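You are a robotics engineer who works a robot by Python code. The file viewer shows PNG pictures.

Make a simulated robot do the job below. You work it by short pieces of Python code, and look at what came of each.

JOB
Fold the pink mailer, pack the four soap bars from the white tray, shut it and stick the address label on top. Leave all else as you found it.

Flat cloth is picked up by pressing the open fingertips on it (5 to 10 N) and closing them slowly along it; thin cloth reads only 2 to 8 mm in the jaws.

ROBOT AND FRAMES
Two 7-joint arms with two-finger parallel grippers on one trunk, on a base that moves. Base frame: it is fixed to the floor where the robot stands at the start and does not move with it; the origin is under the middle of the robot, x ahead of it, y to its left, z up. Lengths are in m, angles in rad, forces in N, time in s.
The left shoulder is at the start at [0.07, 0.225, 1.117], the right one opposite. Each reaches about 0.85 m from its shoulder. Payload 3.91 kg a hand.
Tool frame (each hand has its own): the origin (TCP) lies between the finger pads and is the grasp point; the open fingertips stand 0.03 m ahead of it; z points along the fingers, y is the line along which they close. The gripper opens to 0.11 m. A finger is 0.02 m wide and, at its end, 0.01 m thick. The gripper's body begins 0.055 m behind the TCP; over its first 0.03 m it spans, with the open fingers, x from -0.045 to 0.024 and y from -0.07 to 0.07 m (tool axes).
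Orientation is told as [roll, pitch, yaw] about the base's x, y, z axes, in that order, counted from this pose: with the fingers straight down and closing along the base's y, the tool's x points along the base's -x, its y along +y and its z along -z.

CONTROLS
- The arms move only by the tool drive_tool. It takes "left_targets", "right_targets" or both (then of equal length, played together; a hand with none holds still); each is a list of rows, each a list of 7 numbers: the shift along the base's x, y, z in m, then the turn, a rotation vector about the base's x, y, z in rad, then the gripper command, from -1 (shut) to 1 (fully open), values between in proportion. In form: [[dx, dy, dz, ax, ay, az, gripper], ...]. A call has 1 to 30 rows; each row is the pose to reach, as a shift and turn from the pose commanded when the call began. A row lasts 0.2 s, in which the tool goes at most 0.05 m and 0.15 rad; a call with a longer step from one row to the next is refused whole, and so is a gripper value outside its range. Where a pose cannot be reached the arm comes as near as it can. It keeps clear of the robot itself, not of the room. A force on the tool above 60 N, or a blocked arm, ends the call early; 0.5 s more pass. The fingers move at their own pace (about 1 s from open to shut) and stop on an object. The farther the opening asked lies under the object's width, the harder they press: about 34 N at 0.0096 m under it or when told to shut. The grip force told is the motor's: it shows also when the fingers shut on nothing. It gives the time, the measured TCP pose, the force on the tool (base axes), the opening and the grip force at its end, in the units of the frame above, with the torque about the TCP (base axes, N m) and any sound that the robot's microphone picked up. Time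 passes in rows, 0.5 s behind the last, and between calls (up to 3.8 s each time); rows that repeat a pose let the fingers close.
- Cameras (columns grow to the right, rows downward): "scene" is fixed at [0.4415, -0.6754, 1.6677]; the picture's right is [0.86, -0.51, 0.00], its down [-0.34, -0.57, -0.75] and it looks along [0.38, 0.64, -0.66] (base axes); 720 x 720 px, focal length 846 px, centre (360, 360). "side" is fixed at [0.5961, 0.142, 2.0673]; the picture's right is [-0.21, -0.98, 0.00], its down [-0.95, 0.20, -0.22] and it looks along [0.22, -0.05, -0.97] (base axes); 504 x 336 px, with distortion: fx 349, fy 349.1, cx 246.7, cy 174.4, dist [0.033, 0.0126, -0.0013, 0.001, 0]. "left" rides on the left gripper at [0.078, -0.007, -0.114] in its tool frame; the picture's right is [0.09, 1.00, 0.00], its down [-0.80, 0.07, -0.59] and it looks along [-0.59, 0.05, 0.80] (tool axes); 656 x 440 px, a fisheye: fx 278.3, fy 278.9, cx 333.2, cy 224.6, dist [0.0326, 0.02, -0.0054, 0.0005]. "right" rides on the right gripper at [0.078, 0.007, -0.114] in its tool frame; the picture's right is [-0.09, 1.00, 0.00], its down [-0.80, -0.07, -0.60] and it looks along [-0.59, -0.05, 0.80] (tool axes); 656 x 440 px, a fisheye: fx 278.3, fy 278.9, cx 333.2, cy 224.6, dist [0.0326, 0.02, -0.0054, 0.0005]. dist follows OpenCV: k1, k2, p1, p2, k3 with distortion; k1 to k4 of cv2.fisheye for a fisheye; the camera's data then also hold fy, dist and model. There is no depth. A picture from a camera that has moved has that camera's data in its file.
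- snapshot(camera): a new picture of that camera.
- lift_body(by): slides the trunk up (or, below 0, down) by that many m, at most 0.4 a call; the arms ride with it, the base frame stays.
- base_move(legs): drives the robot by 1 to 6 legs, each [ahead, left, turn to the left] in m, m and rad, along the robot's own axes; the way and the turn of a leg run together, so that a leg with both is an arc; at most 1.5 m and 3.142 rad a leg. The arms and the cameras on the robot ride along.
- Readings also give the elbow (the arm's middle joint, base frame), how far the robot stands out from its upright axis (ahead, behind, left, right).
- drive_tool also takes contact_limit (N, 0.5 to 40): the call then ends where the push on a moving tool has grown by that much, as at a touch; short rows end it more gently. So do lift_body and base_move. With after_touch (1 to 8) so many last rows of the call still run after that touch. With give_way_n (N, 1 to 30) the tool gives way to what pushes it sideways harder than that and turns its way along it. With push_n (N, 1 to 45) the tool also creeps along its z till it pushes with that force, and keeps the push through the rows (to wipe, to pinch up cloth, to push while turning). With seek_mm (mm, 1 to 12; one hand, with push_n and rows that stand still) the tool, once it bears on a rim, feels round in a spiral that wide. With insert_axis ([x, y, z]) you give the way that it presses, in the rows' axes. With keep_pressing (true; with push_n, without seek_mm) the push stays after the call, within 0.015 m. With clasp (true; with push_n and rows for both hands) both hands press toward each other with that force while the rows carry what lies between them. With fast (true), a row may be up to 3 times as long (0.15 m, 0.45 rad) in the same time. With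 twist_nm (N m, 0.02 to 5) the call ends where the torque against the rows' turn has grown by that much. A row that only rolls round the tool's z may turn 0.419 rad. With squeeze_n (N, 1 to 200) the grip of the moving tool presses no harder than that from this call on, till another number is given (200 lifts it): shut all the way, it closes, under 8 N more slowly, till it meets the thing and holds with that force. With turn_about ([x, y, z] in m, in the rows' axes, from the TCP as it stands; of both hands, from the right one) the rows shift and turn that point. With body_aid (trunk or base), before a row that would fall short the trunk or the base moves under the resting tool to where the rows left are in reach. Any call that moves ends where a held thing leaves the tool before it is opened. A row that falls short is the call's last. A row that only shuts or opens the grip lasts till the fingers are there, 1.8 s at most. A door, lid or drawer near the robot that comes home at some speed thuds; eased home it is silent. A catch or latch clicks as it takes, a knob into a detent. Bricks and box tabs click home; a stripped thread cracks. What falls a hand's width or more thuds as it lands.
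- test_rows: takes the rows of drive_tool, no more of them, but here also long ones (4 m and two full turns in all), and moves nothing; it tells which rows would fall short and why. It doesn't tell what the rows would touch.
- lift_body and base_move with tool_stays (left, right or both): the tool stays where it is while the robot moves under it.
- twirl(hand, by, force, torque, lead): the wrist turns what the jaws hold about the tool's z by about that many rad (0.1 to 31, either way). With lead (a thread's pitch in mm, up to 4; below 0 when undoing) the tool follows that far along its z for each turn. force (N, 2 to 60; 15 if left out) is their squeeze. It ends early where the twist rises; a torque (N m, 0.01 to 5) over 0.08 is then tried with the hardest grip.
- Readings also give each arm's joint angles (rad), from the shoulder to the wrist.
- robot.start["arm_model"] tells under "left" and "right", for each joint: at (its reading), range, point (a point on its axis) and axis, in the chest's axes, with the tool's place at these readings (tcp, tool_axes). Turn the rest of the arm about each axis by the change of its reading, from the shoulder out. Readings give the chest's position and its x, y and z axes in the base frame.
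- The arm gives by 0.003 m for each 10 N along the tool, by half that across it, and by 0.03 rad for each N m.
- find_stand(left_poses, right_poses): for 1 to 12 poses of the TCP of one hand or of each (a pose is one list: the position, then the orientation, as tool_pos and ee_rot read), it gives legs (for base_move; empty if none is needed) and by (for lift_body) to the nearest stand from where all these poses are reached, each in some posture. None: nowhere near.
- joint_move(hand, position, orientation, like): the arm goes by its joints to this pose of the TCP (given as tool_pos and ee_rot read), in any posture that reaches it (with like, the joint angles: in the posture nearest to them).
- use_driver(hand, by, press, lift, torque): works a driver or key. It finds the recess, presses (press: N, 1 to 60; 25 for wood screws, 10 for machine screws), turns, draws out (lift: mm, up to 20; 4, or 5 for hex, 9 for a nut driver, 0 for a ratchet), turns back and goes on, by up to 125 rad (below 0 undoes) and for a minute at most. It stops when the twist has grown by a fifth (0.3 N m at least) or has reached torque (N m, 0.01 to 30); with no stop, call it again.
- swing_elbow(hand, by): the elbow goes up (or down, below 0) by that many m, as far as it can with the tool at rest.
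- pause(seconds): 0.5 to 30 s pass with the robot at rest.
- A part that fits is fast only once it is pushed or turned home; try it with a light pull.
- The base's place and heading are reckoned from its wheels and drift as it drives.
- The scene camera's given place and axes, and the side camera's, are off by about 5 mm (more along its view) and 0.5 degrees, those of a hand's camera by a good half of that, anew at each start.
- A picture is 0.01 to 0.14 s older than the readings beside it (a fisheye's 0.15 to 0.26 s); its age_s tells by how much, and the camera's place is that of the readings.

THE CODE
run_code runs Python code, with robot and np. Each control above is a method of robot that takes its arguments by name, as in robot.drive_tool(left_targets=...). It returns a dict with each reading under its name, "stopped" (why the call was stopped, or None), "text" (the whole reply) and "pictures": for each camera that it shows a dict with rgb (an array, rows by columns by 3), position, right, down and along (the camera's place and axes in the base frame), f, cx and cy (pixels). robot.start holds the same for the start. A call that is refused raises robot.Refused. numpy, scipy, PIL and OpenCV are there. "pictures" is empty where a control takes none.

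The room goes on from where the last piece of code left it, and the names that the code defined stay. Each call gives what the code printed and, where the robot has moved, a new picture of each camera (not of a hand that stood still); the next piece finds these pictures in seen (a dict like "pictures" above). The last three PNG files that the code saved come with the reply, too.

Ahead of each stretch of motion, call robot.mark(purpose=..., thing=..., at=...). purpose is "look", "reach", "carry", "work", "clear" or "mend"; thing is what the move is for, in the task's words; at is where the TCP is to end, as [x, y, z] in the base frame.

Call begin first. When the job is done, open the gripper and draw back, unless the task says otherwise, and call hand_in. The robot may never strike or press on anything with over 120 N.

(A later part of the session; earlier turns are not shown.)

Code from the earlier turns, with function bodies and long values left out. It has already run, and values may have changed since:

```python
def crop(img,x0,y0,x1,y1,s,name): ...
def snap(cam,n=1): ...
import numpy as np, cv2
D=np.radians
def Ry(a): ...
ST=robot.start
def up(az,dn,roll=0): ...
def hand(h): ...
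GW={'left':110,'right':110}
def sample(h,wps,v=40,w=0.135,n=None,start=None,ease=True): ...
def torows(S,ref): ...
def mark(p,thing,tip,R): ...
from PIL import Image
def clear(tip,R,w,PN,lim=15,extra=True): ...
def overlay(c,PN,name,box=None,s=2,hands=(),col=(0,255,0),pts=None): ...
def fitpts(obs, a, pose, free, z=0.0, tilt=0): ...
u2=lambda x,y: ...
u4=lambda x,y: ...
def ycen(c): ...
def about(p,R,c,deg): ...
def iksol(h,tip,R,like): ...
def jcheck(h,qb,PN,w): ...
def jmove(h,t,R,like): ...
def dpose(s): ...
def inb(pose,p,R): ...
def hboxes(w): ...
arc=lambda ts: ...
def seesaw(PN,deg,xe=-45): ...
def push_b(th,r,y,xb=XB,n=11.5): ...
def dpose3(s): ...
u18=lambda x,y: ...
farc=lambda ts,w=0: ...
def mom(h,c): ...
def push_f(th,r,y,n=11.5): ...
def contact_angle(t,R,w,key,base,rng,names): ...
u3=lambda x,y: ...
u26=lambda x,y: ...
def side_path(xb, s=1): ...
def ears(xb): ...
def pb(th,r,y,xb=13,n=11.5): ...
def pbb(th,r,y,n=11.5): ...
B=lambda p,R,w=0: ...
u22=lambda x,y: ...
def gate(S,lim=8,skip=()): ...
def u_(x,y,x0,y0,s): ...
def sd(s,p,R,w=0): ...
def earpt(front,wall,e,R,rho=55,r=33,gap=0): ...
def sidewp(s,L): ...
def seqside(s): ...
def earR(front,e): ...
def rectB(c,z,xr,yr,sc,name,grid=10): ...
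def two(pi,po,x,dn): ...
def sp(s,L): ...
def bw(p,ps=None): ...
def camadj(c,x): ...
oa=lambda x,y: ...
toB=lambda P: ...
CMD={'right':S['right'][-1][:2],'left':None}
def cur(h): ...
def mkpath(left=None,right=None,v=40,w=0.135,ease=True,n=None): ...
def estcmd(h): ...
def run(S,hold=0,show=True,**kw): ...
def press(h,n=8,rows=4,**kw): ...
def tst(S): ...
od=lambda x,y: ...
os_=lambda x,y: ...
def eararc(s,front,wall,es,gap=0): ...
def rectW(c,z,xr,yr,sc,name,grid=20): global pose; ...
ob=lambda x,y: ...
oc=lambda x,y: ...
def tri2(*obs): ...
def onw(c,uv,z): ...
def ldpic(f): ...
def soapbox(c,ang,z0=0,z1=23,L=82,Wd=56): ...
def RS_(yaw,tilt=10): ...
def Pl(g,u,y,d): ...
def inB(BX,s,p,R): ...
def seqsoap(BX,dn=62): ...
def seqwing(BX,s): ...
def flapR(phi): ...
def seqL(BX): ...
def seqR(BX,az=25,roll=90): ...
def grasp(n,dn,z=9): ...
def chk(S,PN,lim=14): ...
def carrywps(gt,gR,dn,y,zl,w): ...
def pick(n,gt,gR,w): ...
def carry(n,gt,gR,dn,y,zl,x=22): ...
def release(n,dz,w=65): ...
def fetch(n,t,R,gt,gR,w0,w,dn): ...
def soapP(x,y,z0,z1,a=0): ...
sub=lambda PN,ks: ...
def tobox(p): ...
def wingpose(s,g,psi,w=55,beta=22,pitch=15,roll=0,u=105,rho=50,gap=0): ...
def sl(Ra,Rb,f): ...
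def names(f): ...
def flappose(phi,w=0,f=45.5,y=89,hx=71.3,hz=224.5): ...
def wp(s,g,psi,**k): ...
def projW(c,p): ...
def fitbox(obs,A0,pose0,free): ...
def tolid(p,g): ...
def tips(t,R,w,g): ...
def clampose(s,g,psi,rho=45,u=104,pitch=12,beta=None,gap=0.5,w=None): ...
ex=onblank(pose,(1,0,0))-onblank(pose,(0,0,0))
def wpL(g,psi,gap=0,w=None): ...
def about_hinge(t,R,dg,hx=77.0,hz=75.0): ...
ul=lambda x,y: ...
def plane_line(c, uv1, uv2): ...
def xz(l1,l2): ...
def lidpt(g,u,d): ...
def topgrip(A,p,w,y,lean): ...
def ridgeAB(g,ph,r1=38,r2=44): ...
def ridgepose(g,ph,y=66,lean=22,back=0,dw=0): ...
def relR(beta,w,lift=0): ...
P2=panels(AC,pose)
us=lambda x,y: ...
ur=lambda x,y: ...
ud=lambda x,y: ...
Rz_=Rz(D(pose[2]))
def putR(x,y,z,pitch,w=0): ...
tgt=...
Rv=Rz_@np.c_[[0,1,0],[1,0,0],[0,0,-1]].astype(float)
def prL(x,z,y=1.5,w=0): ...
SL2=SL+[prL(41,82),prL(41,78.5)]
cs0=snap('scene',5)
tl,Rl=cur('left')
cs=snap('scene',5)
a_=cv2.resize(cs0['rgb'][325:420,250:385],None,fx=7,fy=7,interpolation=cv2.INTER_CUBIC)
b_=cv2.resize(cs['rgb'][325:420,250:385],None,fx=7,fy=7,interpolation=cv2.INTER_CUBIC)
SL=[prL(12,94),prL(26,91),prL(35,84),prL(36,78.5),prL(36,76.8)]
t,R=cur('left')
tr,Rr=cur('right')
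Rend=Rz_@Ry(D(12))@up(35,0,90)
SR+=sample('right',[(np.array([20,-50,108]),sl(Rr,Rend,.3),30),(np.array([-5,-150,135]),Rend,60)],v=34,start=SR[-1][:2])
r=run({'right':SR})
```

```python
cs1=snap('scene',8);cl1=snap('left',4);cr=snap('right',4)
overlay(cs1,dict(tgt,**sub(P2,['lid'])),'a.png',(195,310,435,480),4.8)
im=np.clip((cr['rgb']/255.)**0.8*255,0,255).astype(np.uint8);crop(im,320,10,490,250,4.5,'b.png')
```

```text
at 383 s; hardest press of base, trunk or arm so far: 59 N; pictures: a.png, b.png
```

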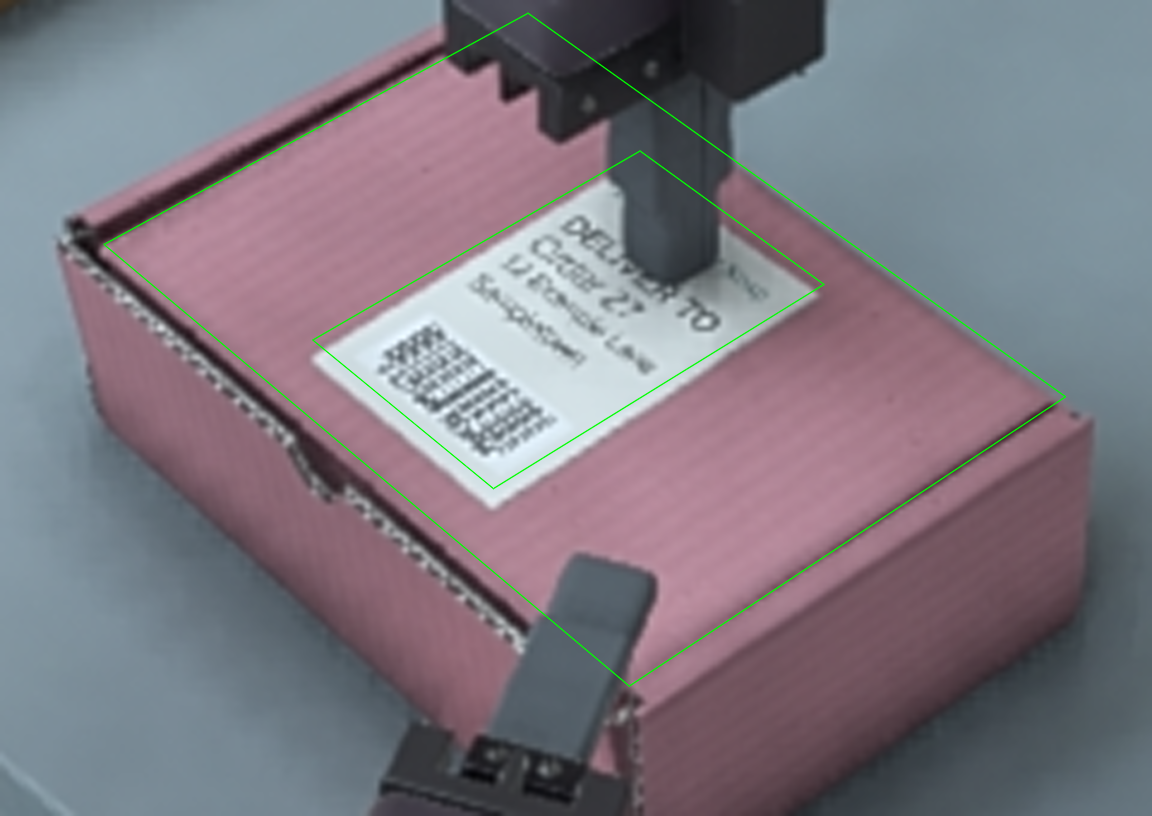

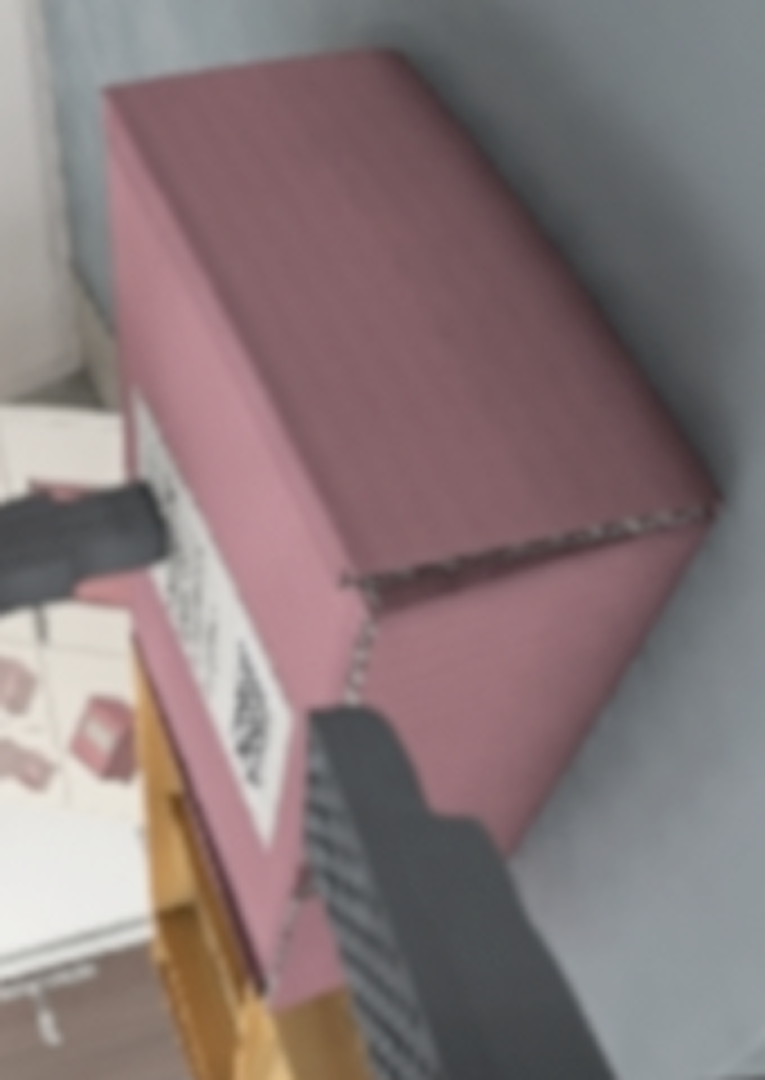

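```python
def labpos(c):
    # the label's near corners on the lid, from its white mask
    g=c['rgb'].astype(float);m=(g[...,1]-0.85*g[...,0])
    sub_=cv2.resize(m[375:425,252:312],None,fx=8,fy=8,interpolation=cv2.INTER_CUBIC);return sub_
def shiftpx(c0,c1,box):
    x0,y0,x1,y1=box;a=cv2.cvtColor(c0['rgb'],cv2.COLOR_RGB2GRAY).astype(np.float32);b=cv2.cvtColor(c1['rgb'],cv2.COLOR_RGB2GRAY).astype(np.float32)
    M=np.eye(2,3,dtype=np.float32);_,M=cv2.findTransformECC(a[y0:y1,x0:x1],b[y0:y1,x0:x1],M,cv2.MOTION_TRANSLATION,(3,200,1e-6),None,3);return M[:,2].round(2)
t,R=cur('left')
mark('work','address label',t+3.5*ex,R)
r=run({'left':[(t+d_*ex,R,0) for d_ in(0.8,1.8,2.8,3.6,3.6,3.6)]},push_n=2,keep_pressing=True)
cs2=snap('scene',8)
print('label shift px',shiftpx(cs1,cs2,(268,378,308,412)),'box shift px',shiftpx(cs1,cs2,(395,385,435,450)))
```

```text
t 383.9 stopped: None
   left_mean force : [-2.25, -0.64, 2.15]
   left_still pressing with : 2
   right_mean force : [0.03, -0.01, -0.1]
   left joints allow a turn about the tool's z of : [4.363, -2.094]
   hardest press of base, trunk or arm so far : 59 N
   stops so far : 1, the hardest at 98 N
   left tip [161.2 -12.4  75.5] z [-0.01  0.01 -1.  ] x [0.07 1.   0.  ] F [-1.7 -0.5  2.3] T [ 0.01 -0.   -0.03] w 0.0 gf 12.1 q [ 1.63  0.03 -2.01  1.14 -1.19  0.24  1.07]
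   right tip [  -5.3 -150.9  134. ] z [ 0.84  0.51 -0.17] x [ 0.5  -0.86 -0.13] F [-0.5  0.2  2.2] T [-0.03 -0.   -0.02] w 0.0604 gf 0.0 q [ 0.07  1.31 -1.44  2.27  0.87  0.04 -0.84]
label shift px [0.01 0.  ] box shift px [ 0.12 -0.05]
at 384 s; hardest press of base, trunk or arm so far: 59 N; pictures: scene, left, side
```

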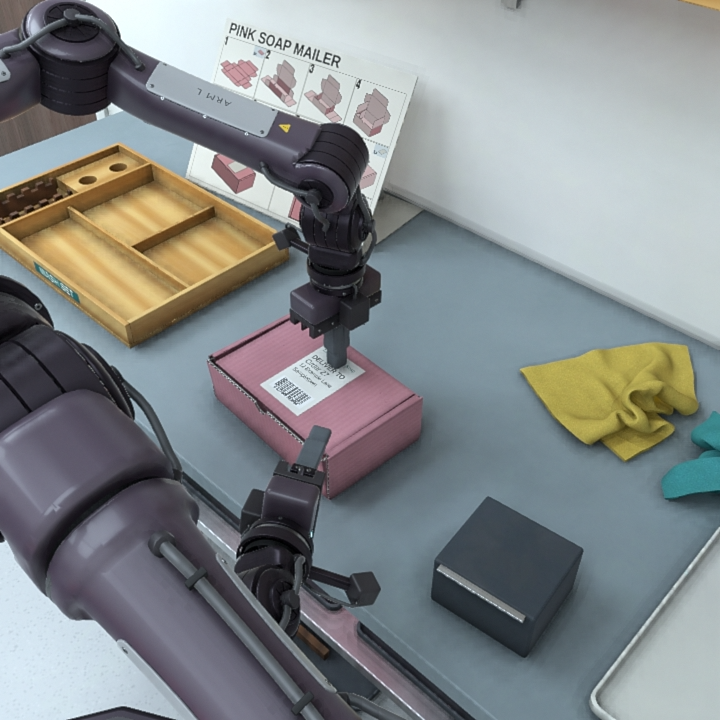

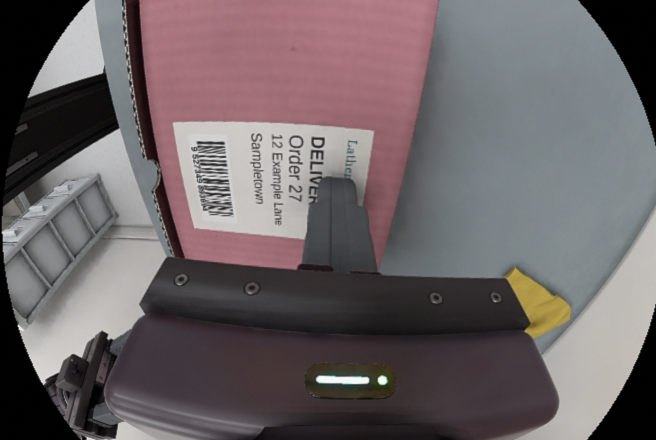

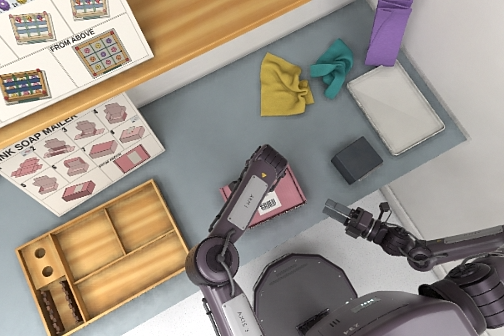

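```python
t,R=cur('left')
mark('work','address label',*prL(-36,73)[:2])
r=run({'left':[(t,R,0)]*6},push_n=14,show=False);print('far',ST['left_ft_force'],tobox(hand('left')[0]).round(1),r.get('heard'))
for x0_,x1_,z1_ in((39,1,76.5),(1,-37,75.5)):
    t,R=cur('left')
    SL=[(t+[0,0,7],Rv,0),prL(x0_-8,84),prL((x0_+x1_)/2,86),prL(x1_+6,83),prL(x1_,z1_)]
    r=run({'left':SL},show=False);assert not r['stopped']
    t,R=cur('left')
    r=run({'left':[(t,R,0)]*8},push_n=14,show=False);print(x1_,ST['left_ft_force'],tobox(hand('left')[0]).round(1),r.get('heard'))
    assert not r['stopped']
```

```text
far [-2.8, -0.1, 13.5] [40.5 -0.3 75.2] None
1 [-2.1, 1.4, 13.1] [ 1.2  2.2 73.9] None
-37 [-1.0, 1.0, 13.6] [-36.3   0.8  72.1] None
at 392 s; hardest press of base, trunk or arm so far: 59 N; pictures: scene, left, side
```

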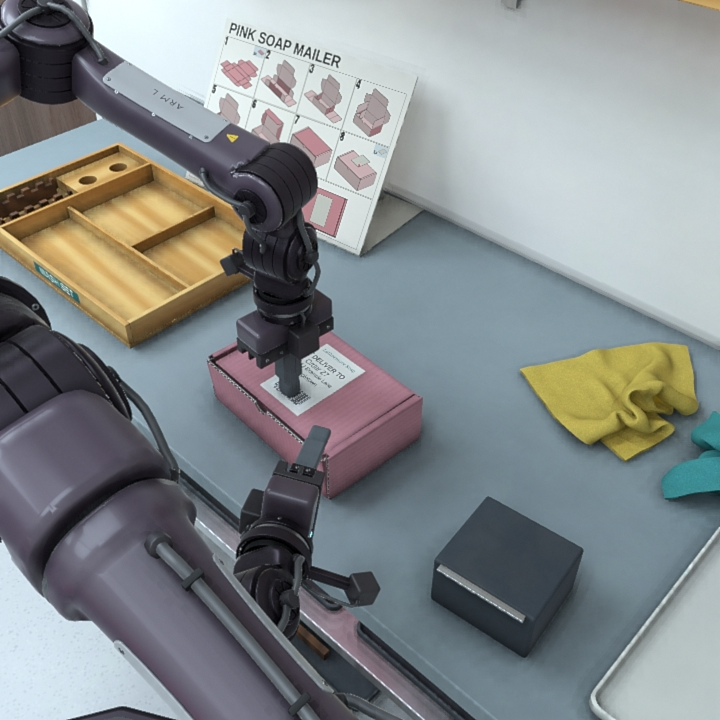

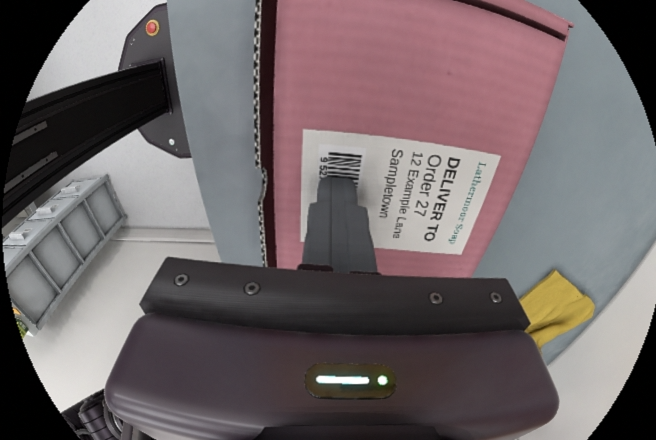

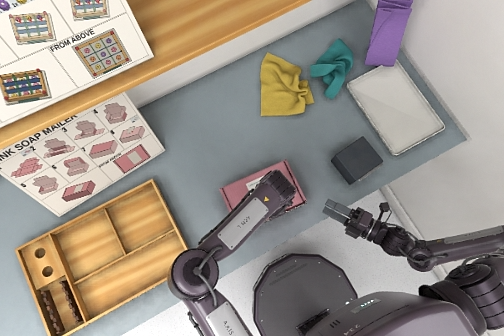

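```python
t,R=cur('left');tr,Rr=cur('right')
Rl2=sl(Rv,topgrip([0,0],80,0,0,25)[1],1.0)
SL=[(t+[0,0,8],Rv,0)]+sample('left',[(t+[0,4,55],Rv,20),(np.array([55,110,190]),sl(Rv,Rl2,.6),70),(np.array([20,200,215]),Rl2,90)],v=40,start=(t+[0,0,8],Rv))
SR=sample('right',[(np.array([-35,-250,185]),Rr,90)],v=40,n=len(SL),start=(tr,Rr))
S={'left':SL,'right':SR};print(len(SL),len(SR),chk(S,P2,10))
for h in S: assert 'every row' in robot.test_rows(**{h+'_targets':torows(S[h],cur(h))})['text'],h
mark('clear','shut and labelled mailer',*SL[-1][:2])
r=run(S)
```

```text
10 10 {('left', 'lid:fing'): (1, 0)}
t 394.8 stopped: None
   left joints allow a turn about the tool's z of : [3.665, -2.094]
   right joints allow a turn about the tool's z of : [3.491, -2.443]
   hardest press of base, trunk or arm so far : 59 N
   stops so far : 1, the hardest at 98 N
   left tip [ 18.2 202.1 213.4] z [ 0.13 -0.43 -0.89] x [ 0.14  0.9  -0.42] F [-0.  -0.7  0.6] T [ 0.01 -0.01  0.03] w 0.0904 gf 0.0 q [ 1.92  1.44 -1.86  2.25 -1.15  0.27  0.77]
   right tip [ -32.9 -249.9  185.8] z [ 0.84  0.51 -0.17] x [ 0.5  -0.86 -0.12] F [1.2 0.1 0.9] T [ 0.02 -0.02  0.03] w 0.0898 gf 0.0 q [ 0.    1.74 -1.48  2.36  1.03  0.28 -0.58]
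at 395 s; hardest press of base, trunk or arm so far: 59 N; pictures: scene, right, left, side
```

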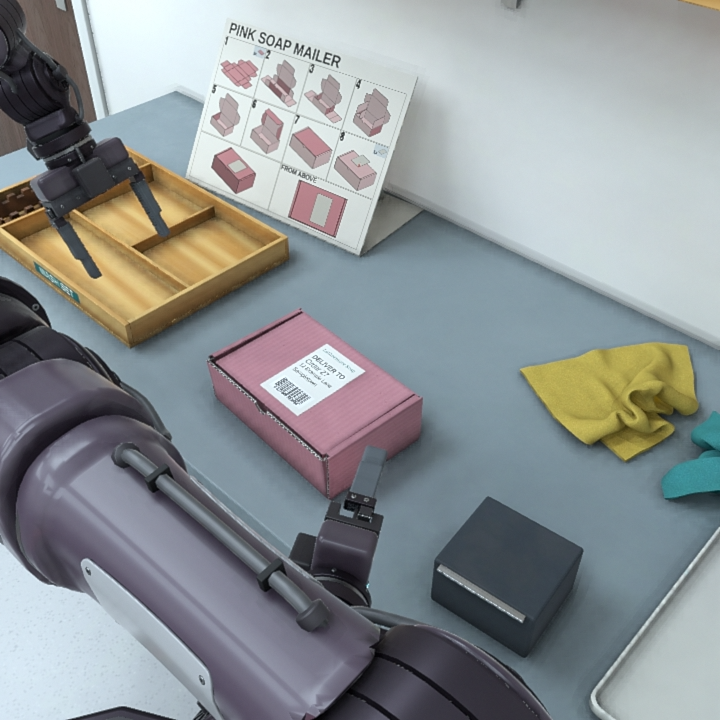

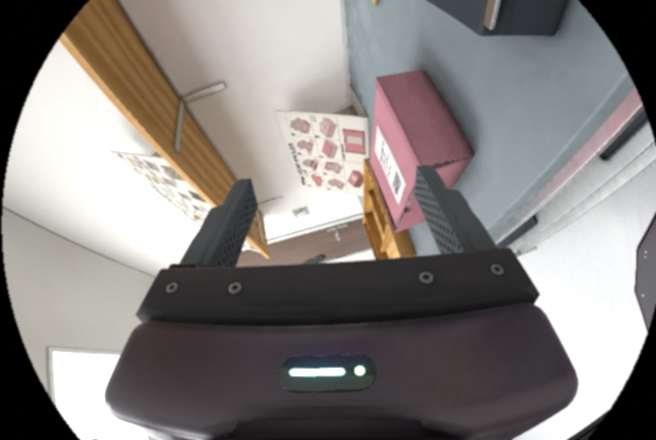

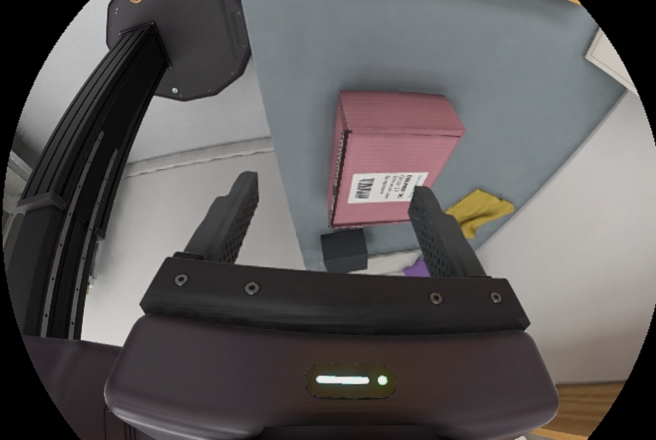

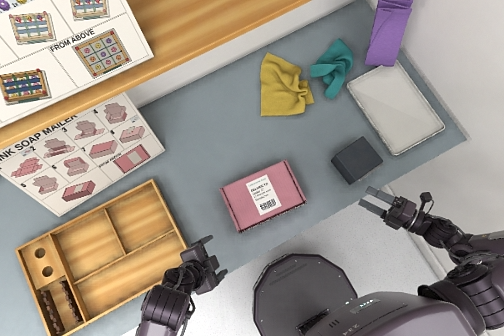

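```python
c0=snap('scene',6)
r=robot.pause(seconds=4)
c1=snap('scene',6);d1=snap('side',6)
print('lid/label shift px',shiftpx(c0,c1,(255,340,370,420)))
crop(c1['rgb'],195,295,435,505,4.6,'a.png')
st=robot.start['pictures']
Image.fromarray(np.vstack([cv2.resize(st['side']['rgb'],None,fx=2,fy=2,interpolation=cv2.INTER_CUBIC),cv2.resize(d1['rgb'],None,fx=2,fy=2,interpolation=cv2.INTER_CUBIC)])).save('b.png')
Image.fromarray(np.hstack([st['scene']['rgb'],c1['rgb']])).save('c.png')
```

```text
lid/label shift px [0.01 0.02]
at 399 s; hardest press of base, trunk or arm so far: 59 N; pictures: scene, side, a.png, b.png, c.png
```

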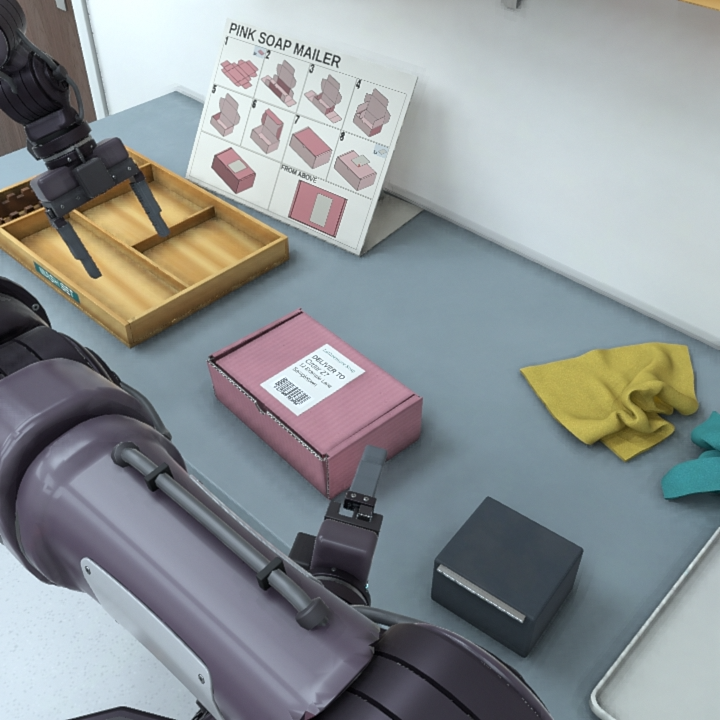

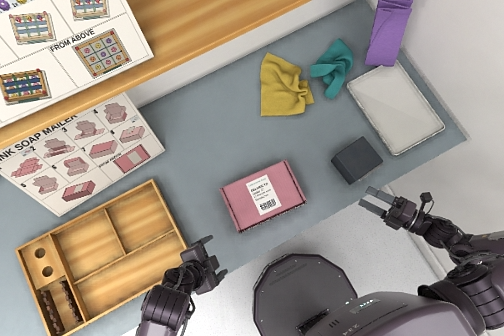

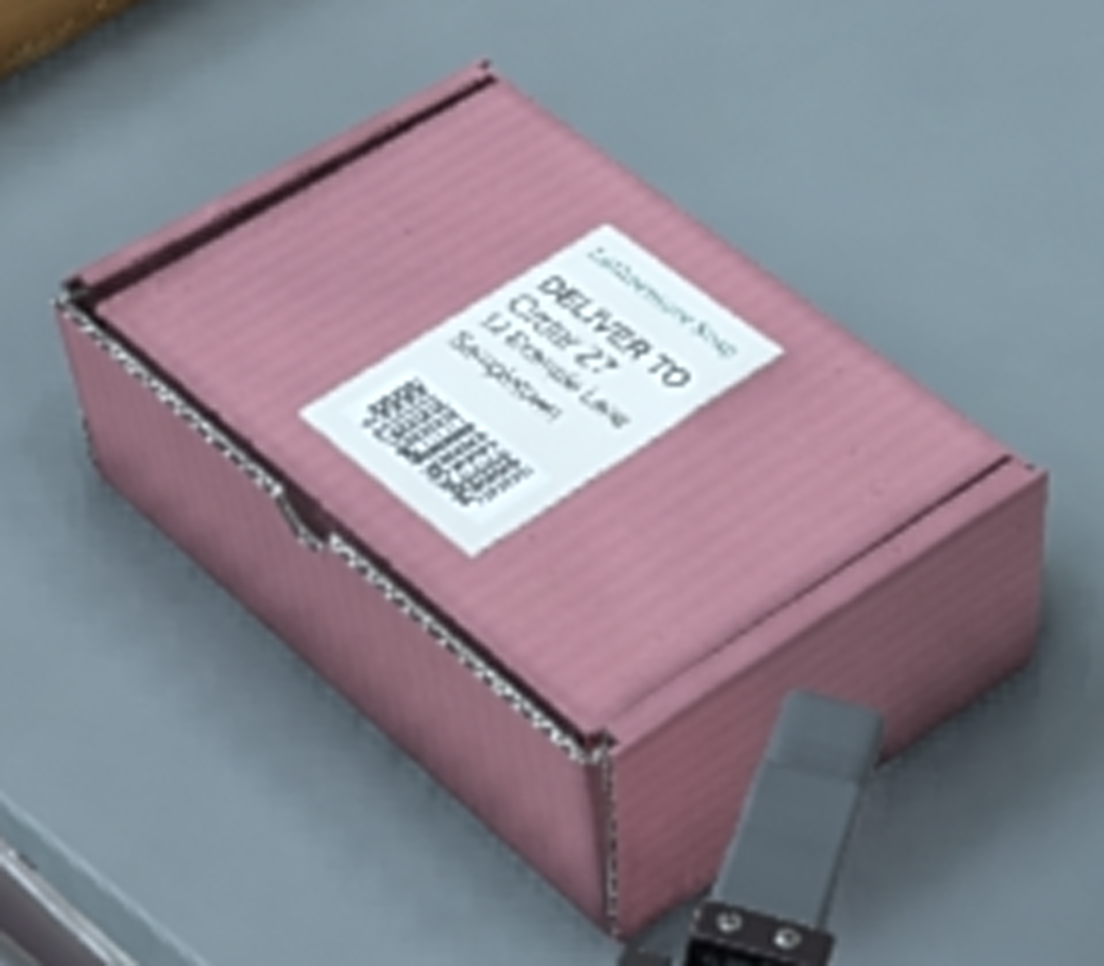

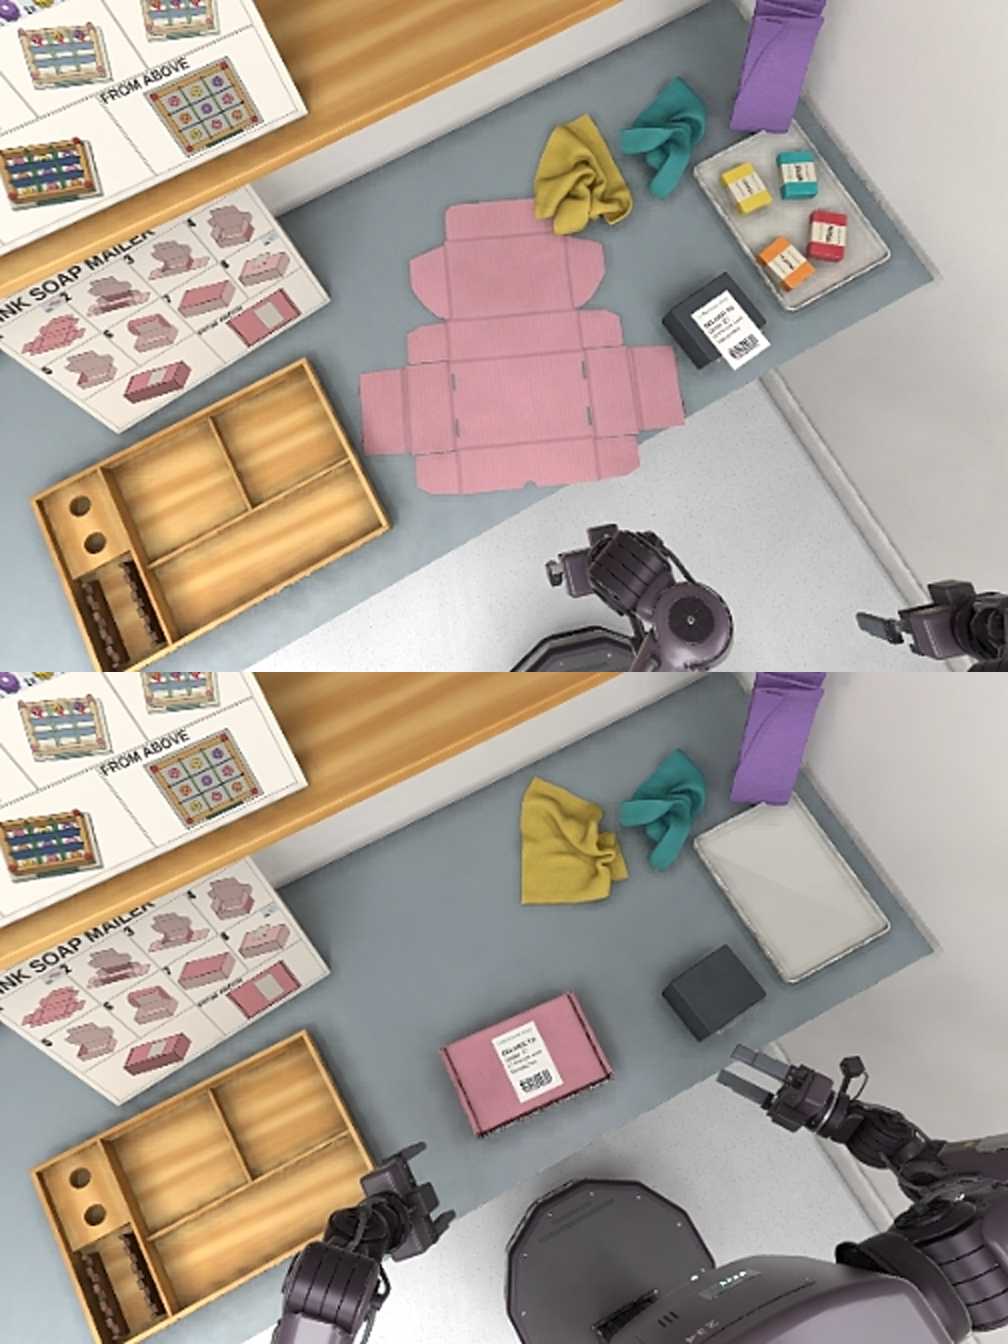

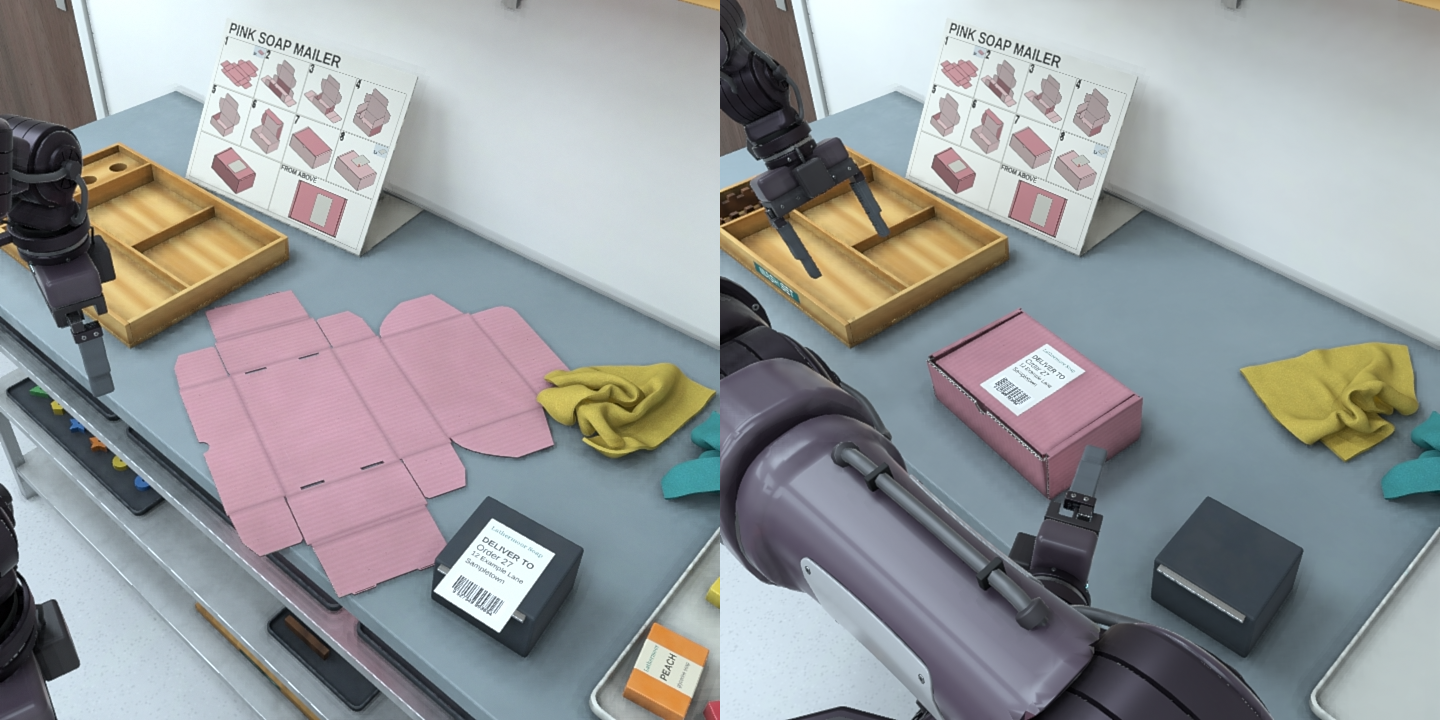

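Request:
hand_in()

```text
Handed in.
```

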